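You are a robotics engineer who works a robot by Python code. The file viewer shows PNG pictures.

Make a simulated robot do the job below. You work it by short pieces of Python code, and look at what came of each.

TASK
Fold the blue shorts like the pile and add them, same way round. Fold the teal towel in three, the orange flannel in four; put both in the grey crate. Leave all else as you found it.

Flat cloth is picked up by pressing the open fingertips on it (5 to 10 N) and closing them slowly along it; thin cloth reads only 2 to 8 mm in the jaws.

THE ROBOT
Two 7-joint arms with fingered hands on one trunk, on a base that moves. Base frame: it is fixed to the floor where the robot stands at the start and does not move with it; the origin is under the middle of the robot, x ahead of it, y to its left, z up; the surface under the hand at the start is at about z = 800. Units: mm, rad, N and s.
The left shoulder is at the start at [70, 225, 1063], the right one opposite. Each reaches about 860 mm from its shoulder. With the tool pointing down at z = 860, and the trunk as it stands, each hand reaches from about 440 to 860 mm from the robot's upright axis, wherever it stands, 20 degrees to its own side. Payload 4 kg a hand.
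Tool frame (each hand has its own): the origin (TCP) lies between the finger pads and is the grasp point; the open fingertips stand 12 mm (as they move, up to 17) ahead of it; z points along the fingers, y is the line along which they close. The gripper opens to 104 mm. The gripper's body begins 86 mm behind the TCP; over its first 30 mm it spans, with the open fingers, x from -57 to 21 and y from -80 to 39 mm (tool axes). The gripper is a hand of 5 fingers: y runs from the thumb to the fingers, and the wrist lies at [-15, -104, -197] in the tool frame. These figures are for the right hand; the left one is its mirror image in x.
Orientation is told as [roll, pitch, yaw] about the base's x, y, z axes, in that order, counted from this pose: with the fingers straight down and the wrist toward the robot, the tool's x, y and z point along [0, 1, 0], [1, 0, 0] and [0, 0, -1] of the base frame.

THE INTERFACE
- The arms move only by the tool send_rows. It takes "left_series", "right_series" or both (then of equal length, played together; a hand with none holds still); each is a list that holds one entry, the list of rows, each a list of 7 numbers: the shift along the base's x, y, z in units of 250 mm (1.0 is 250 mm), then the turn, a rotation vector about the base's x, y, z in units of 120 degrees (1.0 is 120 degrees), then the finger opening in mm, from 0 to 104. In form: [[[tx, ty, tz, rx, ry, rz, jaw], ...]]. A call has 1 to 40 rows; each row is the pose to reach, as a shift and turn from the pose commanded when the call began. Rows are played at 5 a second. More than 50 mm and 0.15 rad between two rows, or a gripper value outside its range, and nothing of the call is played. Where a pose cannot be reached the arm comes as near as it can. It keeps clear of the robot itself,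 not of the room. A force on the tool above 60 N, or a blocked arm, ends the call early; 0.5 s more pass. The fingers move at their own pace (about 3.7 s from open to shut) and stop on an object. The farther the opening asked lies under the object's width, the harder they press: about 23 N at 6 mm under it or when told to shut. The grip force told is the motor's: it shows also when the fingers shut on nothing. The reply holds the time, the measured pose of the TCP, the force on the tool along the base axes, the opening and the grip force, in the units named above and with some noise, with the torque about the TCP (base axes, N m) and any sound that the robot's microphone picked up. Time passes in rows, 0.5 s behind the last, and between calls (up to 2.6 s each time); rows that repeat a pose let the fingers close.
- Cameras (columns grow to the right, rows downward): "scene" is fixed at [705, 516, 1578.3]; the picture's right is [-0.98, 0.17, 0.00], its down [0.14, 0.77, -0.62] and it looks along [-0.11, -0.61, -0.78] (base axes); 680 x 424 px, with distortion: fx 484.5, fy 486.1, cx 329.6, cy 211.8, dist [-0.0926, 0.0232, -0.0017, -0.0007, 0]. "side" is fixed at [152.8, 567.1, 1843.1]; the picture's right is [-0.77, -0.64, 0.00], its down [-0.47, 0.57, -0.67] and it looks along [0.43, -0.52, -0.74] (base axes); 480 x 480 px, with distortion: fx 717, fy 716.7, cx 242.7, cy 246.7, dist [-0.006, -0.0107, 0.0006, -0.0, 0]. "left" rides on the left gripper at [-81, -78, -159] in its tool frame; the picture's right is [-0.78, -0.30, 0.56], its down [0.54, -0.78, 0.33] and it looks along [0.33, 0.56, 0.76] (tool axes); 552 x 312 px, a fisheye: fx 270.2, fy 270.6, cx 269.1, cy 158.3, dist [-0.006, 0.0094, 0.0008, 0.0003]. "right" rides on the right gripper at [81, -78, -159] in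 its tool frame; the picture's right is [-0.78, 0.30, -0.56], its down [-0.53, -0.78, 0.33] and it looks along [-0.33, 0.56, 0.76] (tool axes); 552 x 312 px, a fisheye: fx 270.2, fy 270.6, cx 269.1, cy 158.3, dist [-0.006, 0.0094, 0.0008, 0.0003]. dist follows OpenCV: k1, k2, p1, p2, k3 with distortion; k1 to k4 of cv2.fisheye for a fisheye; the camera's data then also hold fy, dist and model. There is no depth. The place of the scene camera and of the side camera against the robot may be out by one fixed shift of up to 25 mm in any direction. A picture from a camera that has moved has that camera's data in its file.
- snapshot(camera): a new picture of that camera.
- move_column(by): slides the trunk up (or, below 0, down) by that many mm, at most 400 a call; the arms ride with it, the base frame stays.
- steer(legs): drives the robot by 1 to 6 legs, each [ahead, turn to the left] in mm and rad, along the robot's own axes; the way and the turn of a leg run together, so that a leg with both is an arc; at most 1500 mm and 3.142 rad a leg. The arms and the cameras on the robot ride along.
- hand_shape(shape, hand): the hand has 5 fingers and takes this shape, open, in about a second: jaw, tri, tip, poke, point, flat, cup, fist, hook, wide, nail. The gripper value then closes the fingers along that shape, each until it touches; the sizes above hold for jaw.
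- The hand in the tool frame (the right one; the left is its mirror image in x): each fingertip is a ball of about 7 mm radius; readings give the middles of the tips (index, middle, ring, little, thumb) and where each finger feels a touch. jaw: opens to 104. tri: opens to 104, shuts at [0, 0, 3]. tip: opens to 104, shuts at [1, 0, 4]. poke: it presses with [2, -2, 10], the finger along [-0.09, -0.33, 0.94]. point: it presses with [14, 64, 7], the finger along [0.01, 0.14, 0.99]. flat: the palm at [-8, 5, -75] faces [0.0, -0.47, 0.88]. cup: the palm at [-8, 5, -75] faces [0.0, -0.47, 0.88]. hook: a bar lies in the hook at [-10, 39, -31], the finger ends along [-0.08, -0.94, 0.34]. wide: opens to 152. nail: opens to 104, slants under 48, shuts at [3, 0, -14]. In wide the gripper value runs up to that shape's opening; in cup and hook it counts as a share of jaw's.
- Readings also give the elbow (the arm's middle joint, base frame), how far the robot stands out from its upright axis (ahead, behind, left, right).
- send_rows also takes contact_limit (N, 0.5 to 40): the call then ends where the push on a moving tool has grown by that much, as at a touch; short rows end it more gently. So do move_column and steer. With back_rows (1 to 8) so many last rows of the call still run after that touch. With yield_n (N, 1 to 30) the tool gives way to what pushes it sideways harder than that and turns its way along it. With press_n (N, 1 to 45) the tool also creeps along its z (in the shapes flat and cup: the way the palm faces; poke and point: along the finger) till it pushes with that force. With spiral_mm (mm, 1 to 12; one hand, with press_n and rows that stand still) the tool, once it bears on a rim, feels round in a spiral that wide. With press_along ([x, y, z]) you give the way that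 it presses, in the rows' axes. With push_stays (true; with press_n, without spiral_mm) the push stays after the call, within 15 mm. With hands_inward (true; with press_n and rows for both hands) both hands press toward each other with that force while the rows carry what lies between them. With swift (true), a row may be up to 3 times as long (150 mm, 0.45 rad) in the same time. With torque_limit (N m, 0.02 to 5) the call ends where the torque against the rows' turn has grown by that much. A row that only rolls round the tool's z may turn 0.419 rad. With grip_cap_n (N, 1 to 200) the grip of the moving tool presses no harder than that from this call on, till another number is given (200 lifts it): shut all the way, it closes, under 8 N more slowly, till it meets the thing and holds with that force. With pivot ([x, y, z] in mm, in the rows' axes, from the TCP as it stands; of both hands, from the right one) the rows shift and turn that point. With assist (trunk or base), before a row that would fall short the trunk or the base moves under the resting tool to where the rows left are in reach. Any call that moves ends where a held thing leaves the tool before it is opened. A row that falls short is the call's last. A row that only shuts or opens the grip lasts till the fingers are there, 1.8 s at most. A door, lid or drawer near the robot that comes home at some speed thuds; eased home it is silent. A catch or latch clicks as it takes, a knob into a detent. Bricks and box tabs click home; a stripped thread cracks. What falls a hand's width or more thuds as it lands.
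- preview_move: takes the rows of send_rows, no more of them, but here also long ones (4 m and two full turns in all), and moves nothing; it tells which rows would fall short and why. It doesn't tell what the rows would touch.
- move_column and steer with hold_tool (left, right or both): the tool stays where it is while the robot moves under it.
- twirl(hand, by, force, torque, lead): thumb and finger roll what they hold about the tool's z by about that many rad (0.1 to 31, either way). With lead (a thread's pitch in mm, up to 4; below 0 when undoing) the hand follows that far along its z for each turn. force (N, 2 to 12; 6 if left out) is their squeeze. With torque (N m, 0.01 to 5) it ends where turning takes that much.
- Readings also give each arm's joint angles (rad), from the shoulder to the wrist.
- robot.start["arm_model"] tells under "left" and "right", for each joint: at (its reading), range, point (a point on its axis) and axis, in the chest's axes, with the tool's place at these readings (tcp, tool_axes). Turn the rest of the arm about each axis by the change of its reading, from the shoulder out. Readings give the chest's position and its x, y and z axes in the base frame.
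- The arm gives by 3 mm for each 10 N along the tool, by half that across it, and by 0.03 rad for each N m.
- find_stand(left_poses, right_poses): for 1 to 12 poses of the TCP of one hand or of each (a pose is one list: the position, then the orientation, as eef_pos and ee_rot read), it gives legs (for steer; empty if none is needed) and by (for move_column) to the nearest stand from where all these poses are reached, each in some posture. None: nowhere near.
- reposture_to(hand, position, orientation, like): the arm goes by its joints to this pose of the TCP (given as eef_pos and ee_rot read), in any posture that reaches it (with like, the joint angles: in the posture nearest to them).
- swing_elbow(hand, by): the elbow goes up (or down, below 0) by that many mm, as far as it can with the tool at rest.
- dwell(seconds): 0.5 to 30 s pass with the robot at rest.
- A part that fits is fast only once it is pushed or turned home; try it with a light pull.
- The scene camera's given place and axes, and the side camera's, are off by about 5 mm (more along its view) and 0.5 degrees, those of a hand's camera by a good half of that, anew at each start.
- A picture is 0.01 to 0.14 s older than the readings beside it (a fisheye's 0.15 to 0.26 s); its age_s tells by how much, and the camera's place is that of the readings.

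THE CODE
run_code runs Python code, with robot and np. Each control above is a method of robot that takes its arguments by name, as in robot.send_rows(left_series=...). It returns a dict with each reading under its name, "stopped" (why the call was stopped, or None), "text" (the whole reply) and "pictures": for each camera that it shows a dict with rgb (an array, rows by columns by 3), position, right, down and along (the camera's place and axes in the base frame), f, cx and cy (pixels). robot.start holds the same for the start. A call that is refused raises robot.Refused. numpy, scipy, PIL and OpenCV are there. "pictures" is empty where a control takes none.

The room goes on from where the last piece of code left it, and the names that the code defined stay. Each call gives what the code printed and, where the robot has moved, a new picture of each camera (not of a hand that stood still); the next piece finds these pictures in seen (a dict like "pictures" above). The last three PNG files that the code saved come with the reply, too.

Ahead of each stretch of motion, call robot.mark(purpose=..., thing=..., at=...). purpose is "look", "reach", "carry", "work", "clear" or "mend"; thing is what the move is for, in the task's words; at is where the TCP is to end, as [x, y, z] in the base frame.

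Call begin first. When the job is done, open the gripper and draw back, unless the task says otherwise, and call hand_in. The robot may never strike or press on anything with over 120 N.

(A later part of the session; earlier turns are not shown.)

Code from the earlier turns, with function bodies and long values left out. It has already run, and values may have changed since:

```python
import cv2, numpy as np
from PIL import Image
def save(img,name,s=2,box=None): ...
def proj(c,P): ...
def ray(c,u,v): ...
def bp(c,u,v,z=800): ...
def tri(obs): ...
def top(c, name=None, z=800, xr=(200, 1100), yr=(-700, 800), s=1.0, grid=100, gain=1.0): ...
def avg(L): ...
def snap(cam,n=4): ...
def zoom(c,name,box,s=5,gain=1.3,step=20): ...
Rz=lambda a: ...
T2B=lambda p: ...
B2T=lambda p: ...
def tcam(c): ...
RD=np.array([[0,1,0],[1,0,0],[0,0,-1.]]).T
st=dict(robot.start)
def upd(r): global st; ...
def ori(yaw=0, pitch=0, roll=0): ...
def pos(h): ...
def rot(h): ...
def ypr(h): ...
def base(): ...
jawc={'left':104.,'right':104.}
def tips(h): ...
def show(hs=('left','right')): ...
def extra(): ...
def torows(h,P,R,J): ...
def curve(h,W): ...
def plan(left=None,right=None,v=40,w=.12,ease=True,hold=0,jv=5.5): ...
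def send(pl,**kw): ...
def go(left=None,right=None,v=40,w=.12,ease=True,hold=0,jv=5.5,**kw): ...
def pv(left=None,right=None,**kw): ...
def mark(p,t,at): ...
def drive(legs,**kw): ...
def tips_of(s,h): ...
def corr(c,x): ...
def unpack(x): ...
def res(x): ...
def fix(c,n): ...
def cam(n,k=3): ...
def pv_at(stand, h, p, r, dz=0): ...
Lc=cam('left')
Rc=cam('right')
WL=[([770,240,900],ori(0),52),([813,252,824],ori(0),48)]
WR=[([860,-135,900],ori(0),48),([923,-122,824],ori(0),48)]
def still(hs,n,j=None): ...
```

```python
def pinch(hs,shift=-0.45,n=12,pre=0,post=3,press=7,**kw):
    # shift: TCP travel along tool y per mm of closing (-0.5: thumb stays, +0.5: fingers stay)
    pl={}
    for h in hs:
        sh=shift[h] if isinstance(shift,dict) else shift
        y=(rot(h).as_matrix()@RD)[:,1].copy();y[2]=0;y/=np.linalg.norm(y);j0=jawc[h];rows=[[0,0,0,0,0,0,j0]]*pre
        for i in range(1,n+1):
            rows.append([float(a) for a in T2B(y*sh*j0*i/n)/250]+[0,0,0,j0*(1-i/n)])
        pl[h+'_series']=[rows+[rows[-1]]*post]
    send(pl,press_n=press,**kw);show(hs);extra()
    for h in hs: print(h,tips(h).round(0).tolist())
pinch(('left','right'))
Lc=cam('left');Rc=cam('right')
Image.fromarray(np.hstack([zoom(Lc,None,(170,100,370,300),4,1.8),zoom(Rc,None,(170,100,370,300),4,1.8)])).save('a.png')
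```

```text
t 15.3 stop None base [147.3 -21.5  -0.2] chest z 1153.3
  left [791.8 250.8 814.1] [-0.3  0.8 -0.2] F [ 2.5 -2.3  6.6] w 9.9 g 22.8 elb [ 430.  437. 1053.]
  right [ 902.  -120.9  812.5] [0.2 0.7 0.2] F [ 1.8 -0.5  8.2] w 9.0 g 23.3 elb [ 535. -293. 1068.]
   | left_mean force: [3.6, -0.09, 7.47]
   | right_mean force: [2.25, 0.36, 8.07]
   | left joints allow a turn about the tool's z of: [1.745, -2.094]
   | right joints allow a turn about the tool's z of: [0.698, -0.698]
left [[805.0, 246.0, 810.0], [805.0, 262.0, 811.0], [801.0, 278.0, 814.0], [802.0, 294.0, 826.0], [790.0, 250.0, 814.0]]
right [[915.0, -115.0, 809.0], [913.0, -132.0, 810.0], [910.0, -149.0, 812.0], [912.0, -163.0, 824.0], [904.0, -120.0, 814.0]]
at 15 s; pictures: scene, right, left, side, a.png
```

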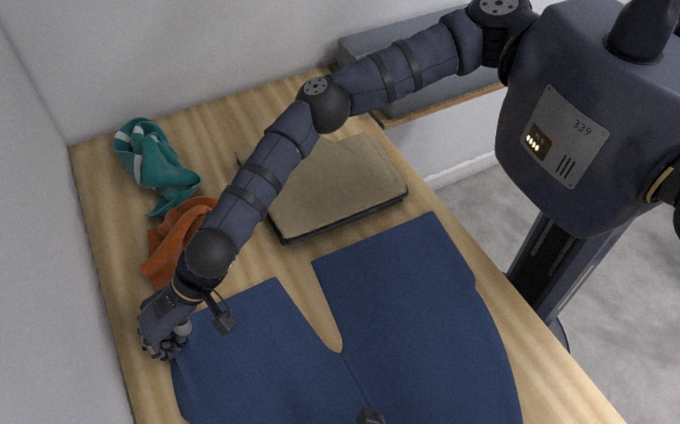

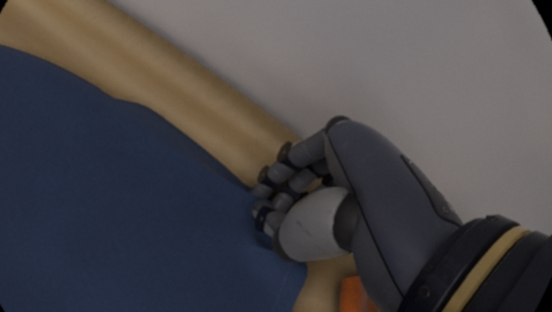

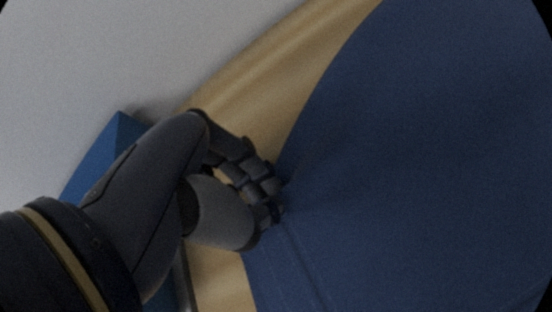

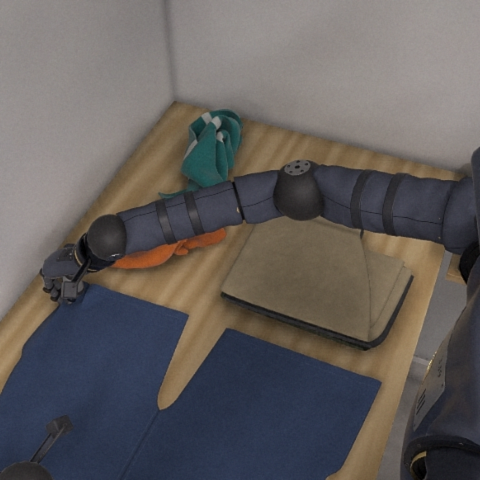

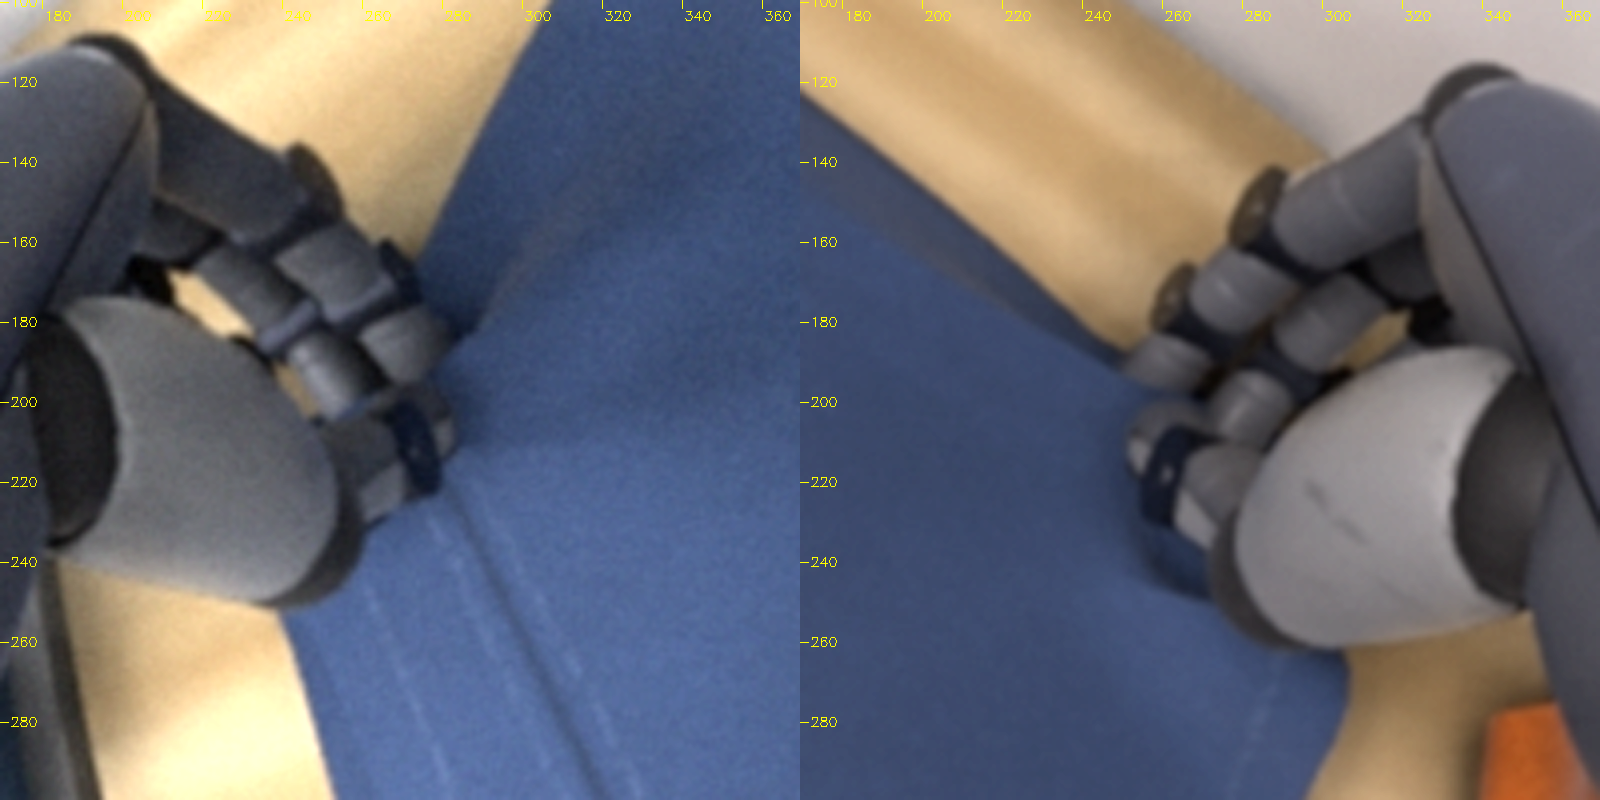

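```python
WL=[([782,251,850],ori(0,3)),([752,251,898],ori(0,8)),([725,251,922],ori(0,12))]
WR=[([890,-121,865],ori(0,3)),([838,-121,955],ori(0,8)),([775,-121,1010],ori(0,12))]
pv(left=WL,right=WR,v=30)
mark('work','blue shorts',WR[-1][0]);go(left=WL,right=WR,v=30)
Sc=cam('scene');Lc=cam('left');Rc=cam('right')
top(Sc,'a.png',z=803,xr=(280,1020),yr=(-300,350),s=1.4,grid=50,gain=1.4);
```

```text
11 rows: every row is in reach
left fingertips at the last pose, as now bent (base frame): [[633.0, 452.0, 915.0], [628.0, 467.0, 916.0], [619.0, 481.0, 918.0], [613.0, 496.0, 930.0], [617.0, 451.0, 917.0]]
right fingertips at the last pose, as now bent (base frame): [[788.0, 119.0, 1003.0], [790.0, 102.0, 1004.0], [791.0, 85.0, 1006.0], [795.0, 71.0, 1018.0], [777.0, 111.0, 1006.0]]
t 18.1 stop None base [147.3 -21.5  -0.2] chest z 1153.0
  left [724.7 252.5 915.7] [ 0.3 10.9  0.2] F [ 0.8 -1.1 -1. ] w 4.0 g 23.3 elb [ 370.  490. 1090.]
  right [ 774.5 -121.6 1003.6] [-0.4 11.3 -0.3] F [ 1.4 -1.5 -0.8] w 8.4 g 22.7 elb [ 503. -416. 1152.]
   | left joints allow a turn about the tool's z of: [3.665, -2.094]
   | right joints allow a turn about the tool's z of: [2.269, -3.491]
at 19 s; pictures: scene, right, left, side, a.png
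```

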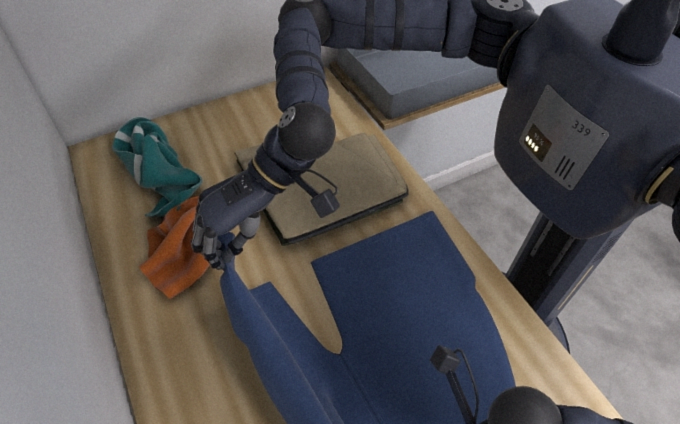

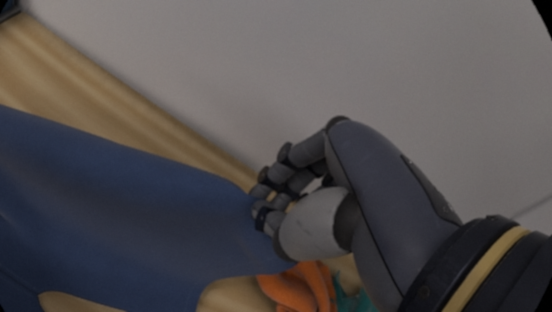

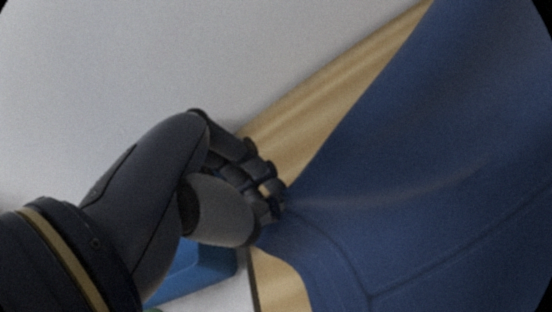

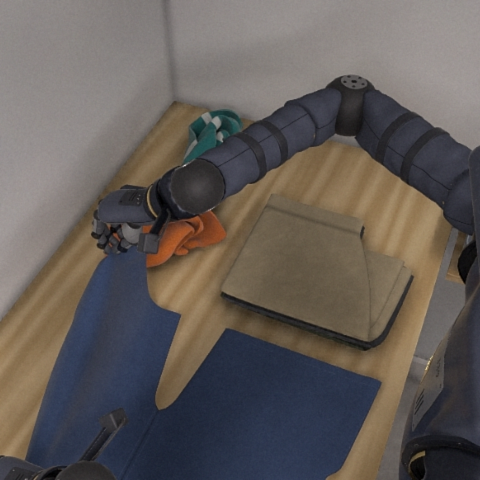

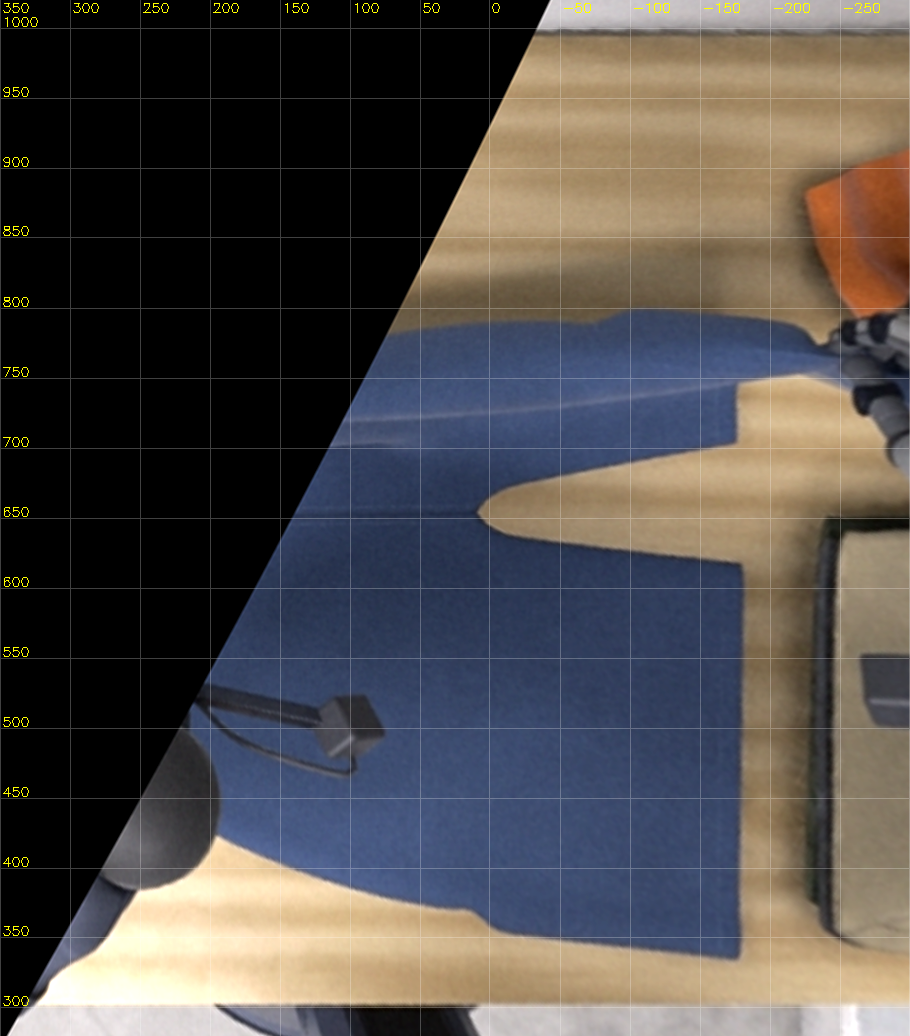

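```python
mark('work','blue shorts',(405,-121,840))
drive([[-135,0]])
WL=[([555,251,893],ori(0,20)),([520,251,850],ori(0,30))]
WR=[([515,-122,968],ori(0,20)),([425,-122,868],ori(0,30))]
pv(left=WL,right=WR,v=30)
go(left=WL,right=WR,v=30)
Sc=cam('scene');Dc=cam('side');Lc=cam('left');Rc=cam('right')
Image.fromarray(np.hstack([top(c,None,z=805,xr=(280,800),yr=(-300,350),s=1.3,grid=50,gain=1.5) for c in (Sc,Dc)])).save('a.png')
Image.fromarray(np.hstack([top(c,None,z=805,xr=(280,800),yr=(-300,350),s=1.3,grid=50,gain=1.7) for c in (Lc,Rc)])).save('b.png')
```

```text
t 21.1 stop None base [ 15.4 -22.8  -0.8] chest z 1153.0
  left [589.9 251.3 915.6] [ 0.1 11.2  0.3] F [ 0.5 -0.1 -0.7] w 4.0 g 22.9 elb [ 234.  490. 1090.]
  right [ 638.8 -122.7 1003.2] [-0.5 11.1 -0.3] F [ 0.6 -0.6 -0.9] w 8.4 g 23.3 elb [ 366. -416. 1152.]
11 rows: every row is in reach
left fingertips at the last pose, as now bent (base frame): [[438.0, 389.0, 853.0], [427.0, 405.0, 853.0], [419.0, 419.0, 853.0], [411.0, 433.0, 865.0], [424.0, 389.0, 851.0]]
right fingertips at the last pose, as now bent (base frame): [[453.0, 17.0, 872.0], [455.0, 0.0, 872.0], [455.0, -17.0, 872.0], [455.0, -32.0, 884.0], [441.0, 8.0, 870.0]]
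t 23.9 stop None base [ 15.3 -22.8  -0.8] chest z 1152.8
  left [519.  250.6 850.3] [ 0.  29.9  0.2] F [ 0.8 -1.4 -0.2] w 2.0 g 23.3 elb [ 166.  511. 1066.]
  right [ 424.1 -122.   868.6] [ 0.  29.9  0.1] F [ 3.5 -0.8  0.6] w 8.4 g 23.3 elb [ 332. -429. 1035.]
   | left joints allow a turn about the tool's z of: [0.698, -1.396]
   | right joints allow a turn about the tool's z of: [0.175, -1.745]
at 24 s; pictures: scene, right, left, side, a.png, b.png
```

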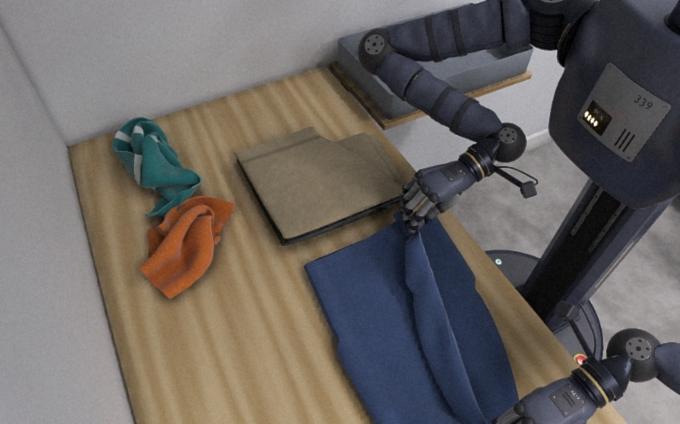

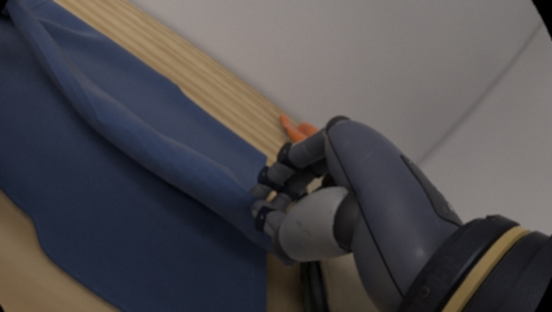

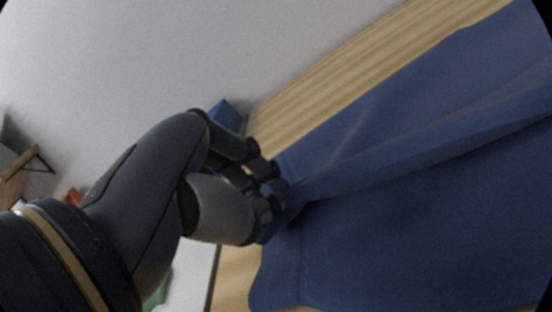

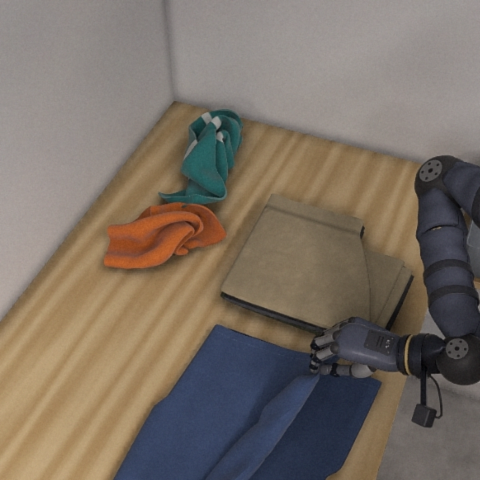

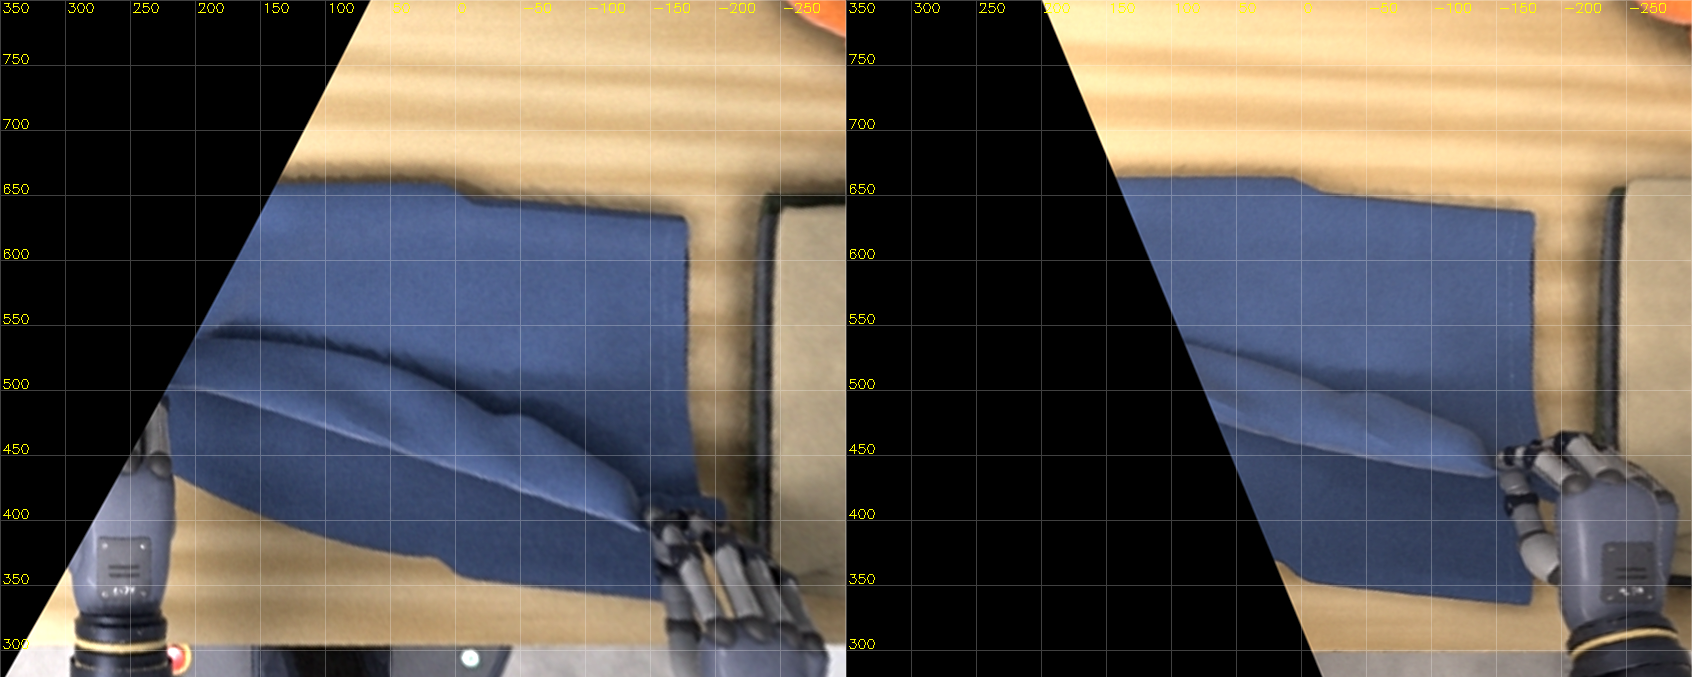

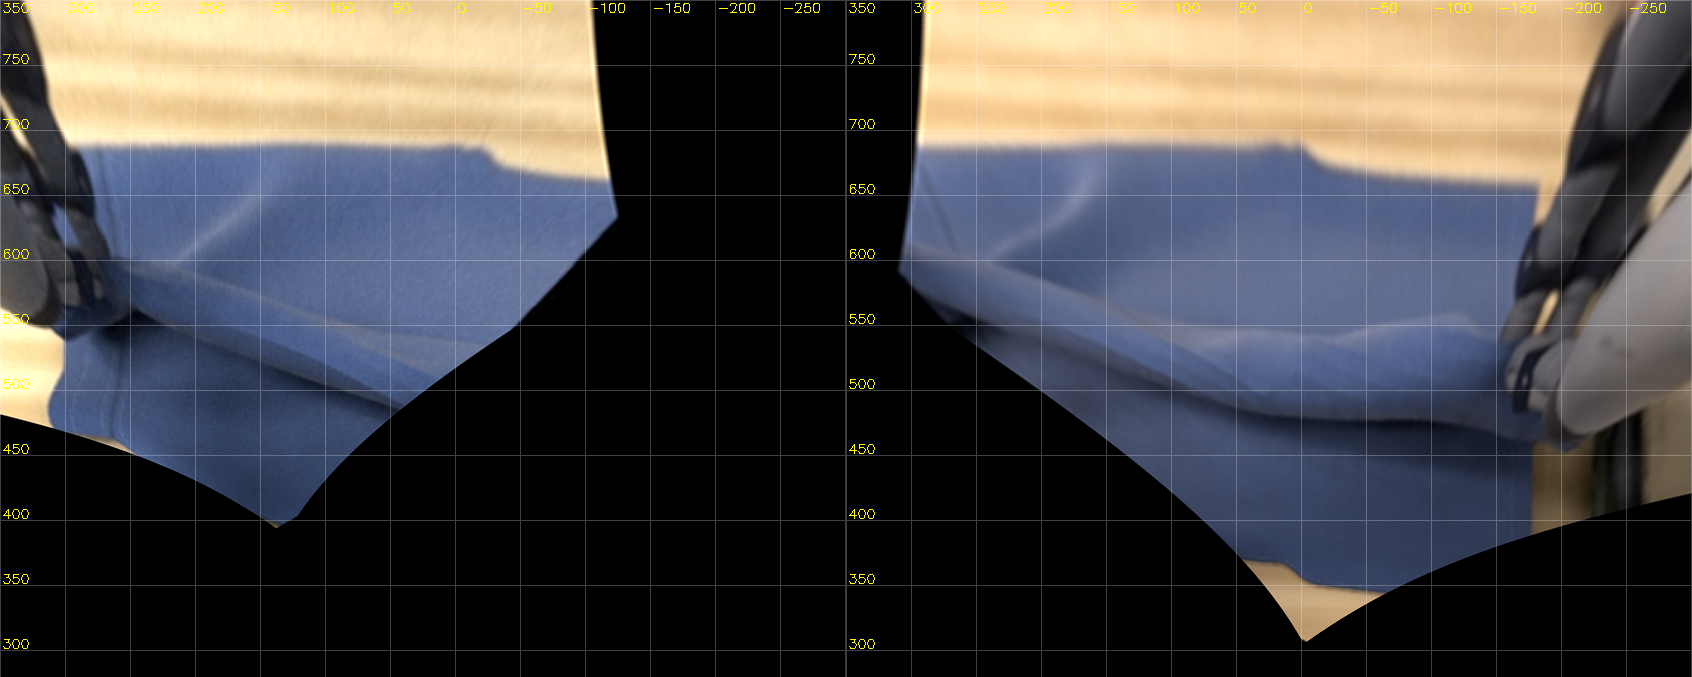

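```python
WL=[([508,251,836],ori(0,35),0)]
WR=[([390,-122,838],ori(0,35),0)]
pv(left=WL,right=WR,v=15)
mark('work','blue shorts',WR[-1][0]);go(left=WL,right=WR,v=15)
def views(z=805,xr=(280,800),yr=(-300,350),s=1.3,hands=('left','right')):
    global Sc,Dc,Lc,Rc
    Sc=cam('scene');Dc=cam('side');Lc=cam('left');Rc=cam('right')
    Image.fromarray(np.hstack([top(c,None,z=z,xr=xr,yr=yr,s=s,grid=50,gain=1.5) for c in (Sc,Dc)])).save('a.png')
    if hands: Image.fromarray(np.hstack([top({'left':Lc,'right':Rc}[h],None,z=z,xr=xr,yr=yr,s=s,grid=50,gain=1.7) for h in hands])).save('b.png')
views()
```

```text
6 rows: every row is in reach
left fingertips at the last pose, as now bent (base frame): [[427.0, 384.0, 839.0], [415.0, 401.0, 838.0], [408.0, 416.0, 839.0], [398.0, 429.0, 849.0], [414.0, 385.0, 836.0]]
right fingertips at the last pose, as now bent (base frame): [[420.0, 7.0, 843.0], [422.0, -10.0, 842.0], [422.0, -27.0, 842.0], [421.0, -43.0, 853.0], [409.0, -2.0, 839.0]]
t 25.7 stop None base [ 15.4 -22.8  -0.8] chest z 1153.0
  left [507.9 251.2 836.1] [ 0.1 35.  -0.4] F [ 0.2 -0.6 -0.9] w 2.0 g 23.3 elb [ 157.  510. 1057.]
  right [ 390.1 -122.   837.6] [ 0.2 35.1 -0.3] F [ 4.5 -1.   0.7] w 8.4 g 22.6 elb [ 305. -422.  982.]
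   | left joints allow a turn about the tool's z of: [1.047, -2.094]
   | right joints allow a turn about the tool's z of: [1.571, -4.189]
at 26 s; pictures: scene, right, left, side, a.png, b.png
```

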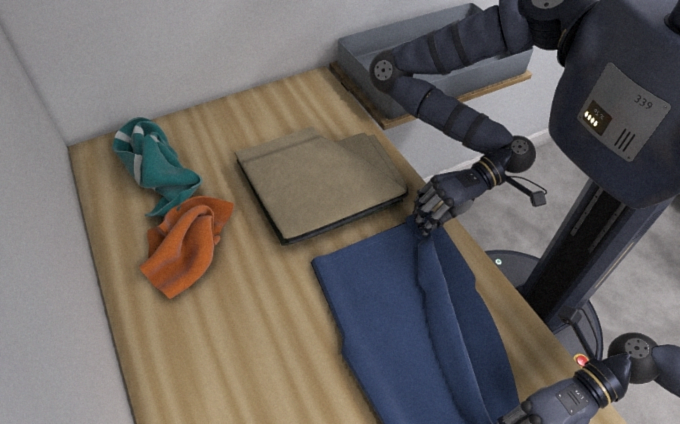

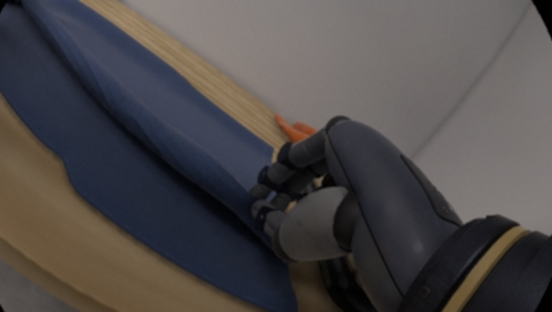

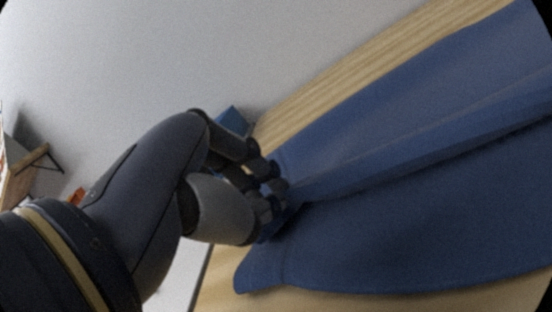

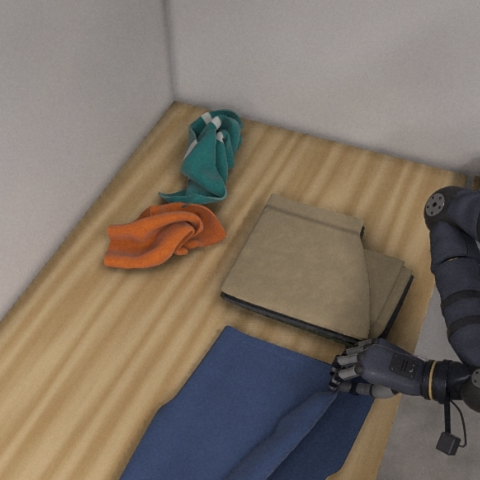

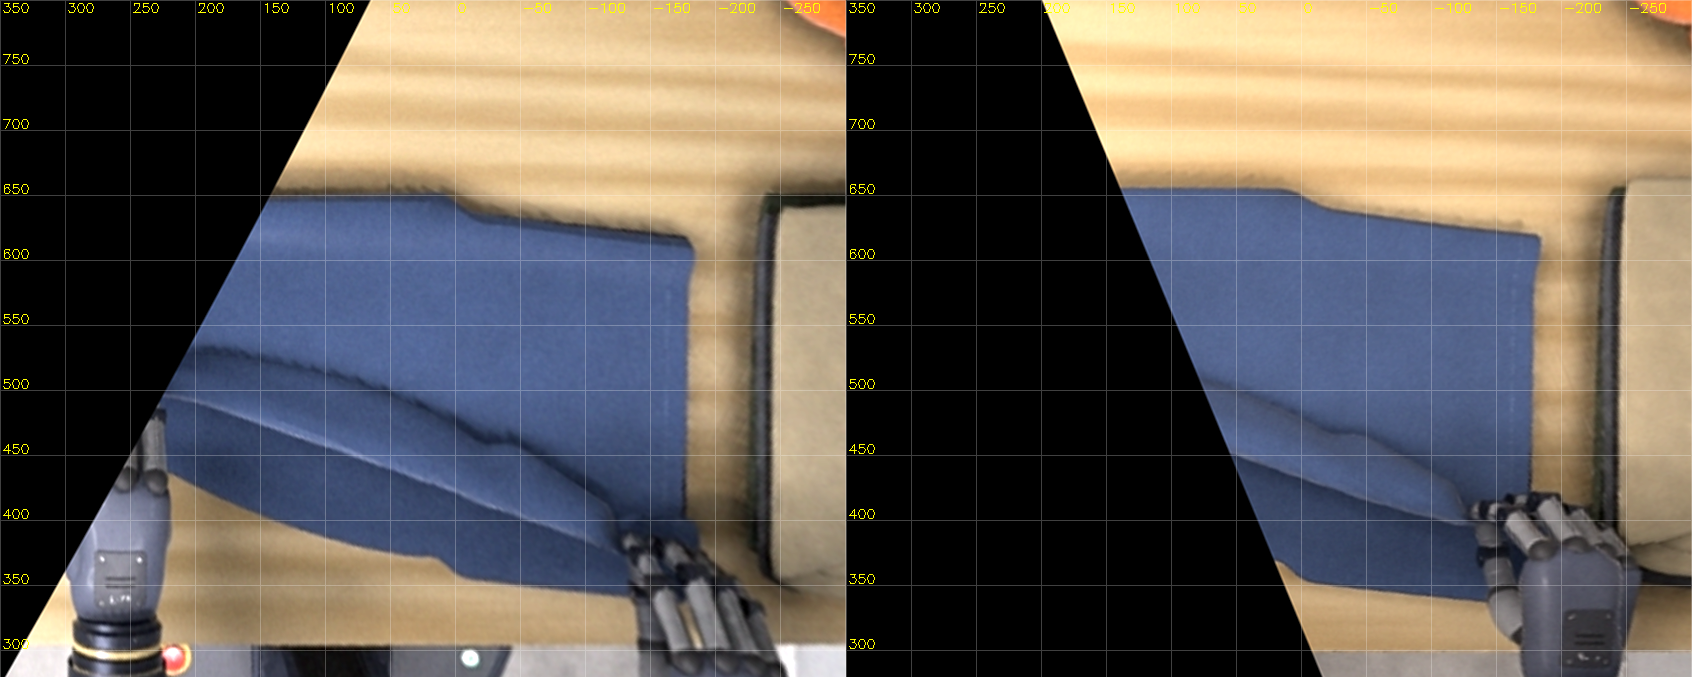

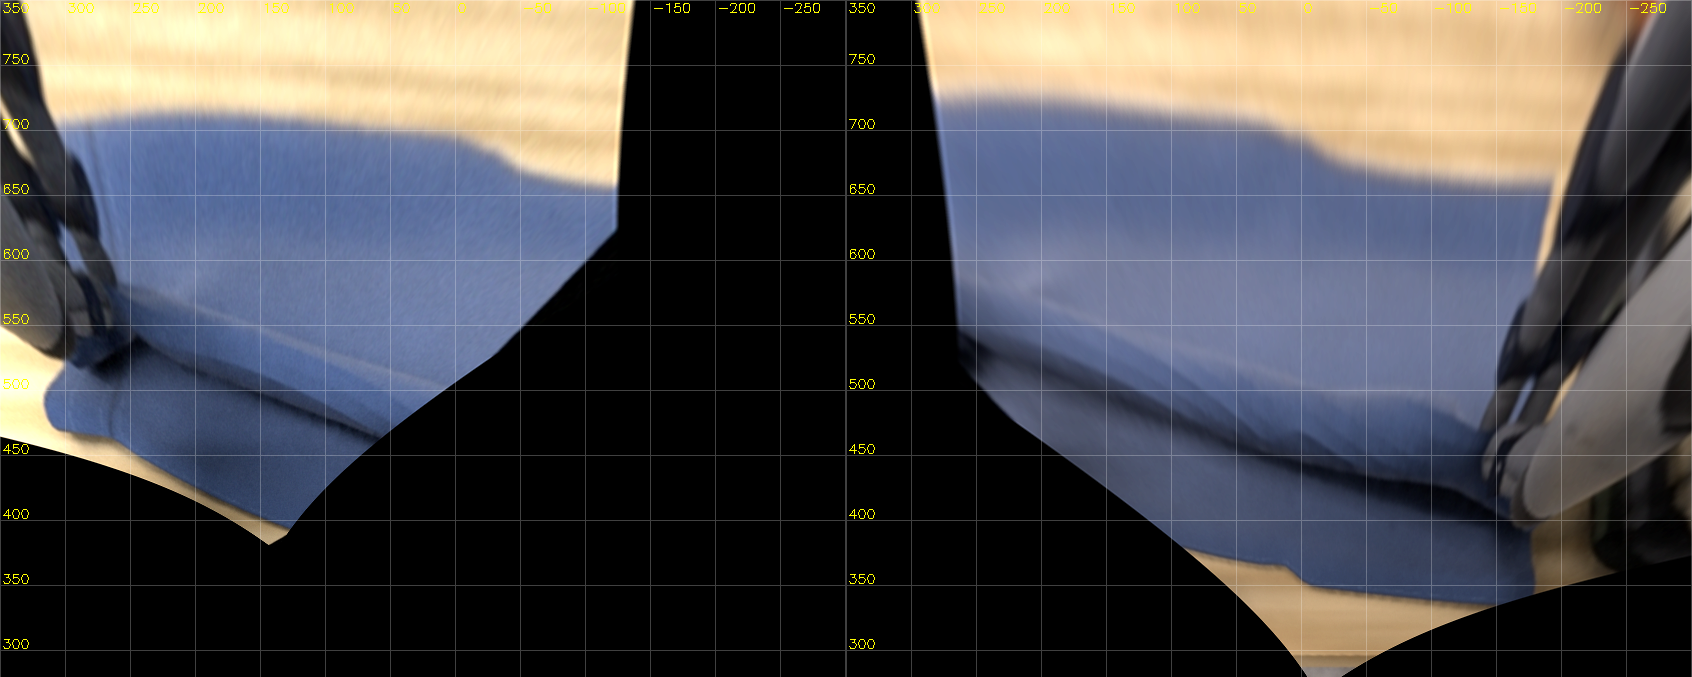

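```python
WL=[([503,251,836],ori(0,28),22),([488,251,836],ori(0,12),48)]
WR=[([385,-122,837],ori(0,28),26),([370,-122,836],ori(0,12),48)]
pv(left=WL,right=WR,v=15)
mark('clear','blue shorts',WR[-1][0]);go(left=WL,right=WR,v=15,ease=False,hold=1)
views()
```

```text
12 rows: right hand would fall short: row 11, 12 (row 11: joint 4 at its end (1 is at the shoulder); short by 5.0 mm and 0.035 rad; the last pose is in reach with the trunk moved by 50.0 mm; with assist the robot looks for a place from which the rows are in reach)
left fingertips at the last pose, as now bent (base frame): [[408.0, 378.0, 834.0], [396.0, 396.0, 836.0], [389.0, 410.0, 837.0], [383.0, 424.0, 849.0], [395.0, 379.0, 836.0]]
right fingertips at the last pose, as now bent (base frame): [[402.0, 1.0, 836.0], [404.0, -16.0, 836.0], [404.0, -32.0, 838.0], [408.0, -47.0, 850.0], [391.0, -7.0, 838.0]]
t 28.4 stop None base [ 15.3 -22.8  -0.8] chest z 1153.3
  left [487.9 251.2 836. ] [-0.2 12.   0.2] F [0.2 0.1 0.6] w 46.0 g 0.1 elb [ 171.  512. 1081.]
  right [ 375.3 -120.8  835.3] [-0.1 15.4  0.1] F [ 1.2 -0.9 -0.8] w 46.0 g 0.0 elb [ 286. -439.  977.]
   | right hand out of reach, approached as far as the arm can: row 10 (row 10: joint 4 at its end (1 is at the shoulder); short by 6.0 mm and 0.052 rad)
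   | left joints allow a turn about the tool's z of: [0.698, -1.745]
   | right joints allow a turn about the tool's z of: [0.175, 0.0]
at 28 s; pictures: scene, right, left, side, a.png, b.png
```

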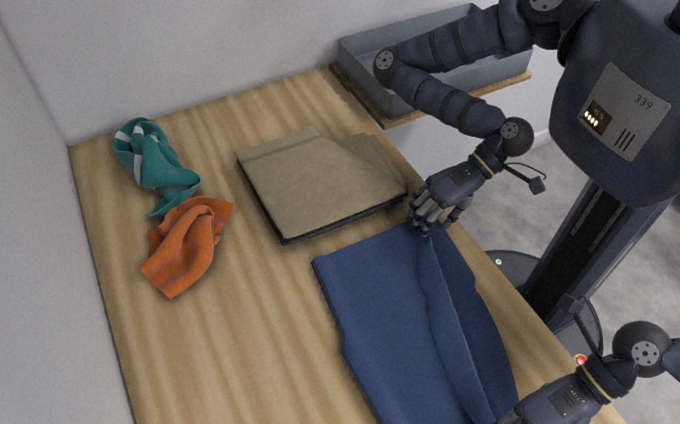

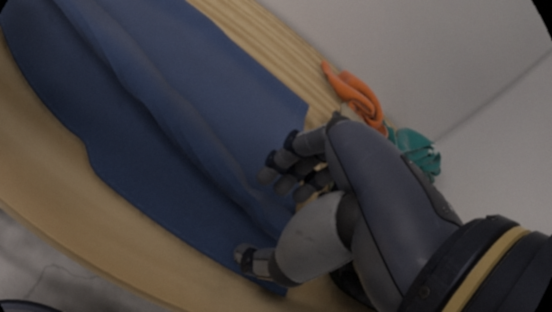

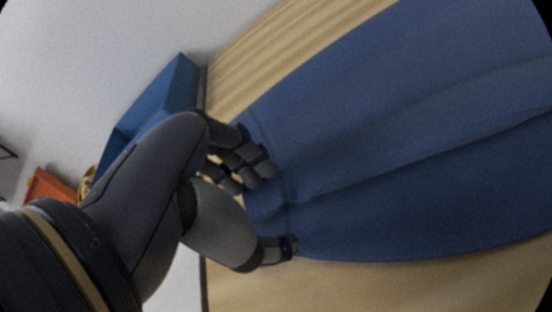

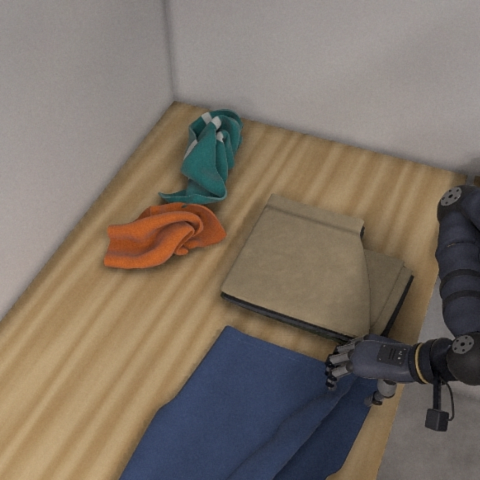

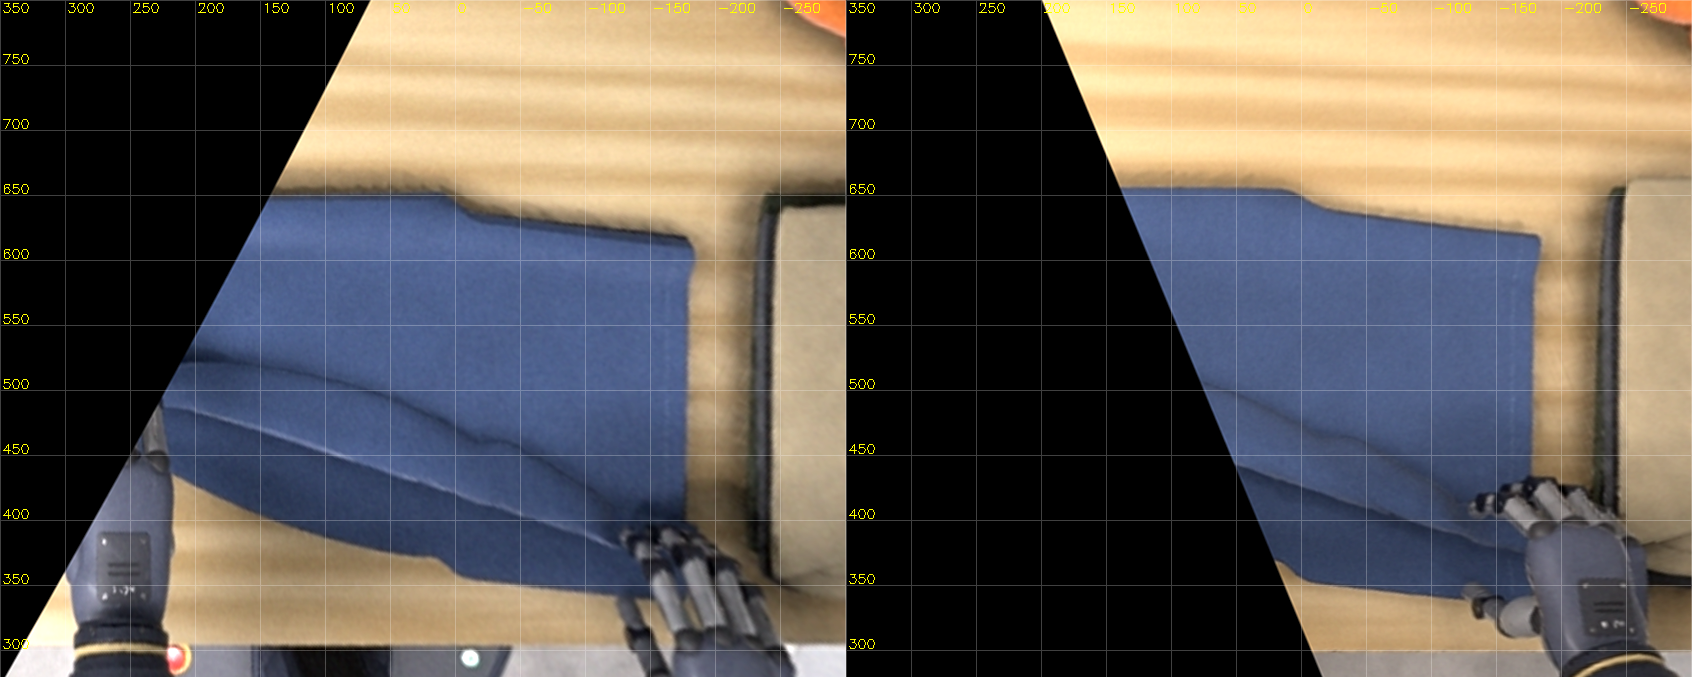

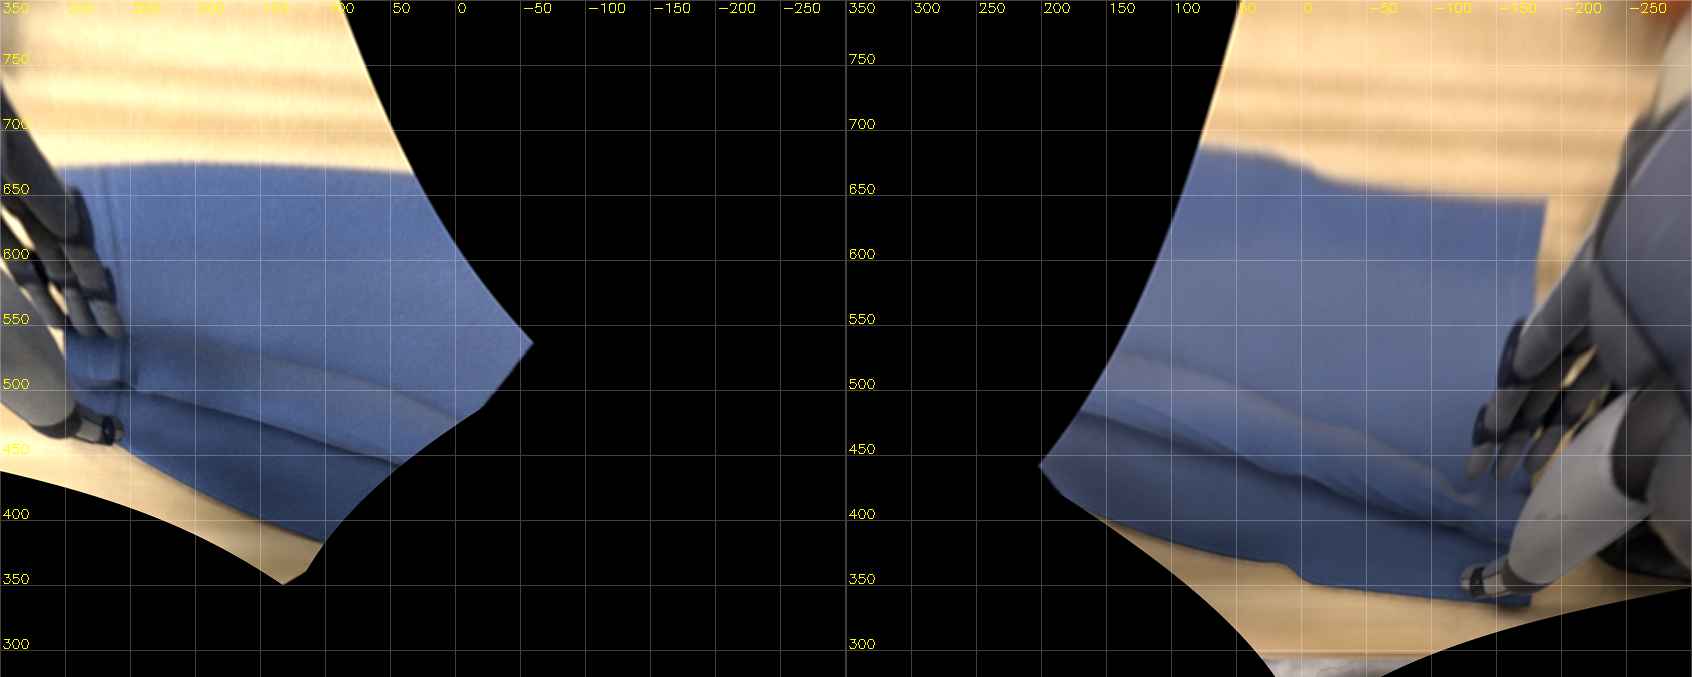

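```python
mark('mend','blue shorts',(368,-118,821))
upd(robot.move_column(by=110,hold_tool='both'));show();extra()
WL=[([484,240,821],ori(0,-3),48)]
WR=[([368,-112,821],ori(0,-3),48)]
pv(left=WL,right=WR,v=10)
pv(left=[([405,240,821],ori(0,-3),48)],right=[([295,-112,821],ori(0,-3),48)],v=10)
go(left=WL,right=WR,v=10,hold=2)
print(tips('left').round(1),tips('right').round(1));print(st['text'])
```

```text
t 30.6 stop None base [ 15.3 -22.8  -0.8] chest z 1260.8
  left [488.1 251.4 835.1] [-0.2 12.   0.2] F [0.1 0.6 0. ] w 46.0 g 0.1 elb [ 182.  494. 1141.]
  right [ 375.1 -120.5  834.2] [-0.1 15.4  0.1] F [ 1.4 -1.5 -0.2] w 46.2 g 0.1 elb [ 262. -438. 1058.]
5 rows: every row is in reach
left fingertips at the last pose, as now bent (base frame): [[424.0, 374.0, 817.0], [419.0, 391.0, 817.0], [415.0, 406.0, 821.0], [413.0, 422.0, 833.0], [362.0, 362.0, 821.0]]
right fingertips at the last pose, as now bent (base frame): [[413.0, 15.0, 816.0], [417.0, -1.0, 816.0], [424.0, -17.0, 820.0], [429.0, -31.0, 832.0], [354.0, -9.0, 821.0]]
11 rows: every row is in reach
left fingertips at the last pose, as now bent (base frame): [[348.0, 351.0, 817.0], [343.0, 368.0, 817.0], [340.0, 383.0, 821.0], [338.0, 399.0, 833.0], [287.0, 339.0, 821.0]]
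right fingertips at the last pose, as now bent (base frame): [[343.0, -7.0, 816.0], [348.0, -23.0, 816.0], [354.0, -39.0, 820.0], [360.0, -53.0, 832.0], [284.0, -31.0, 821.0]]
t 32.4 stop None base [ 15.4 -22.8  -0.8] chest z 1262.2
  left [484.2 240.5 822.6] [-0.1 -2.6 -0.1] F [1.7 0.8 3.3] w 46.2 g 0.1 elb [ 212.  483. 1143.]
  right [ 367.9 -112.1  822.5] [-0.1 -3.   0.1] F [-0.7 -1.5  0.1] w 47.7 g 0.1 elb [ 279. -435. 1073.]
   | left_mean force: [1.34, 1.3, 3.32]
   | right_mean force: [-0.34, -1.58, 0.57]
   | left joints allow a turn about the tool's z of: [0.698, -2.094]
   | right joints allow a turn about the tool's z of: [0.698, -1.396]
[[514.4 234.3 817.6]
 [514.9 251.  817.4]
 [515.7 267.4 820.7]
 [519.8 283.6 833.8]
 [452.8 240.3 821.3]] [[ 398.5 -106.   816.2]
 [ 398.4 -123.3  816.8]
 [ 399.6 -140.2  821.5]
 [ 401.9 -155.5  832.4]
 [ 335.9 -112.3  821.5]]
clock: 32.4
left_eef_pos: [392.7, 371.5, 822.6]
left_ee_rot: [-0.002, 0.045, 0.295]
left_wrist_force: [1.4, 1.3, 3.3]
left_mean force: [1.34, 1.3, 3.32]
left_torque: [0.07, 0.32, 0.06]
left_gripper_width: 46.2
left_gripper_force: 0.1
left_shape: jaw
left_fingertips: [[-6.1, 30.4, 3.6], [10.6, 30.9, 3.8], [27.0, 31.5, 0.4], [43.2, 35.0, -12.9], [-0.2, -31.3, 2.7]]
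left_joint angles: [0.792, 1.079, -1.433, 1.962, 0.393, -0.939, 1.267]
left_elbow: [62.0, 524.0, 1143.0]
right_eef_pos: [384.6, 0.4, 822.5]
right_ee_rot: [0.002, 0.052, 0.295]
right_wrist_force: [-0.2, -1.6, 0.1]
right_mean force: [-0.34, -1.58, 0.57]
right_torque: [0.2, -0.03, 0.14]
right_gripper_width: 47.7
right_gripper_force: 0.1
right_shape: jaw
right_fingertips: [[6.1, 30.9, 4.7], [-11.2, 30.8, 4.1], [-28.1, 31.7, -0.7], [-43.4, 33.5, -11.7], [-0.3, -31.9, 2.7]]
right_joint angles: [0.819, 0.653, -1.721, 2.194, 0.133, -1.517, 1.682]
right_elbow: [394.0, -334.0, 1073.0]
left joints allow a turn about the tool's z of: [0.698, -2.094]
right joints allow a turn about the tool's z of: [0.698, -1.396]
trunk travel left (down, up): [-758.0, 182.0]
robot x, y, heading: [21.4, -17.3, 0.283]
stands out: [540.0, 270.0, 580.0, 480.0]
chest position: [19.6, -17.7, 1262.2]
chest axes: [[0.9582, 0.2862, 0.0001], [-0.2862, 0.9582, 0.0], [-0.0001, 0.0, 1.0]]
at 32 s; pictures: scene, right, left, side
```

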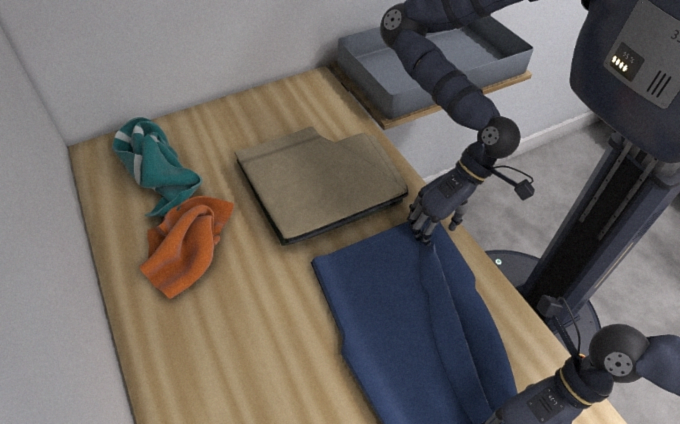

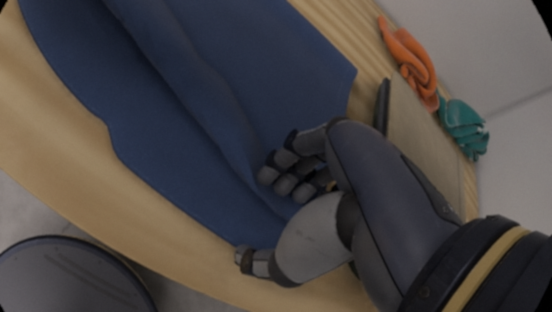

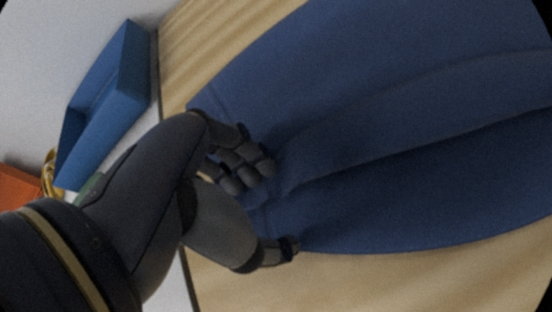

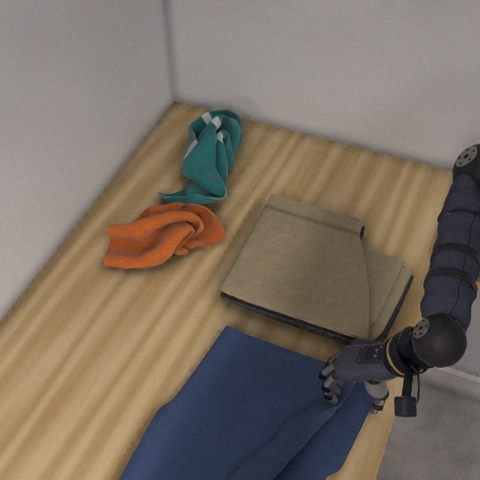

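```python
WL=[([476,242,824.3],ori(0,-3),48),([449,247,824.5],ori(0,-3),48)]
WR=[([360,-112,822.8],ori(0,-3),48),([333,-112,822.8],ori(0,-3),48)]
go(left=WL,right=WR,v=8,hold=2)
views()
```

```text
t 34.3 stop None base [ 15.3 -22.8  -0.8] chest z 1262.2
  left [449.2 246.4 824.4] [-0.1 -3.   0.1] F [0.6 0.  0.6] w 47.5 g 0.0 elb [ 192.  494. 1151.]
  right [ 333.7 -112.2  822.3] [-0.1 -3.2 -0.3] F [ 0.3  0.5 -1.1] w 48.0 g 0.0 elb [ 268. -433. 1061.]
   | left_mean force: [0.74, 0.26, 0.69]
   | right_mean force: [0.07, 0.61, -1.13]
   | left joints allow a turn about the tool's z of: [0.698, -1.92]
   | right joints allow a turn about the tool's z of: [0.524, -1.571]
at 34 s; pictures: scene, right, left, side, a.png, b.png
```

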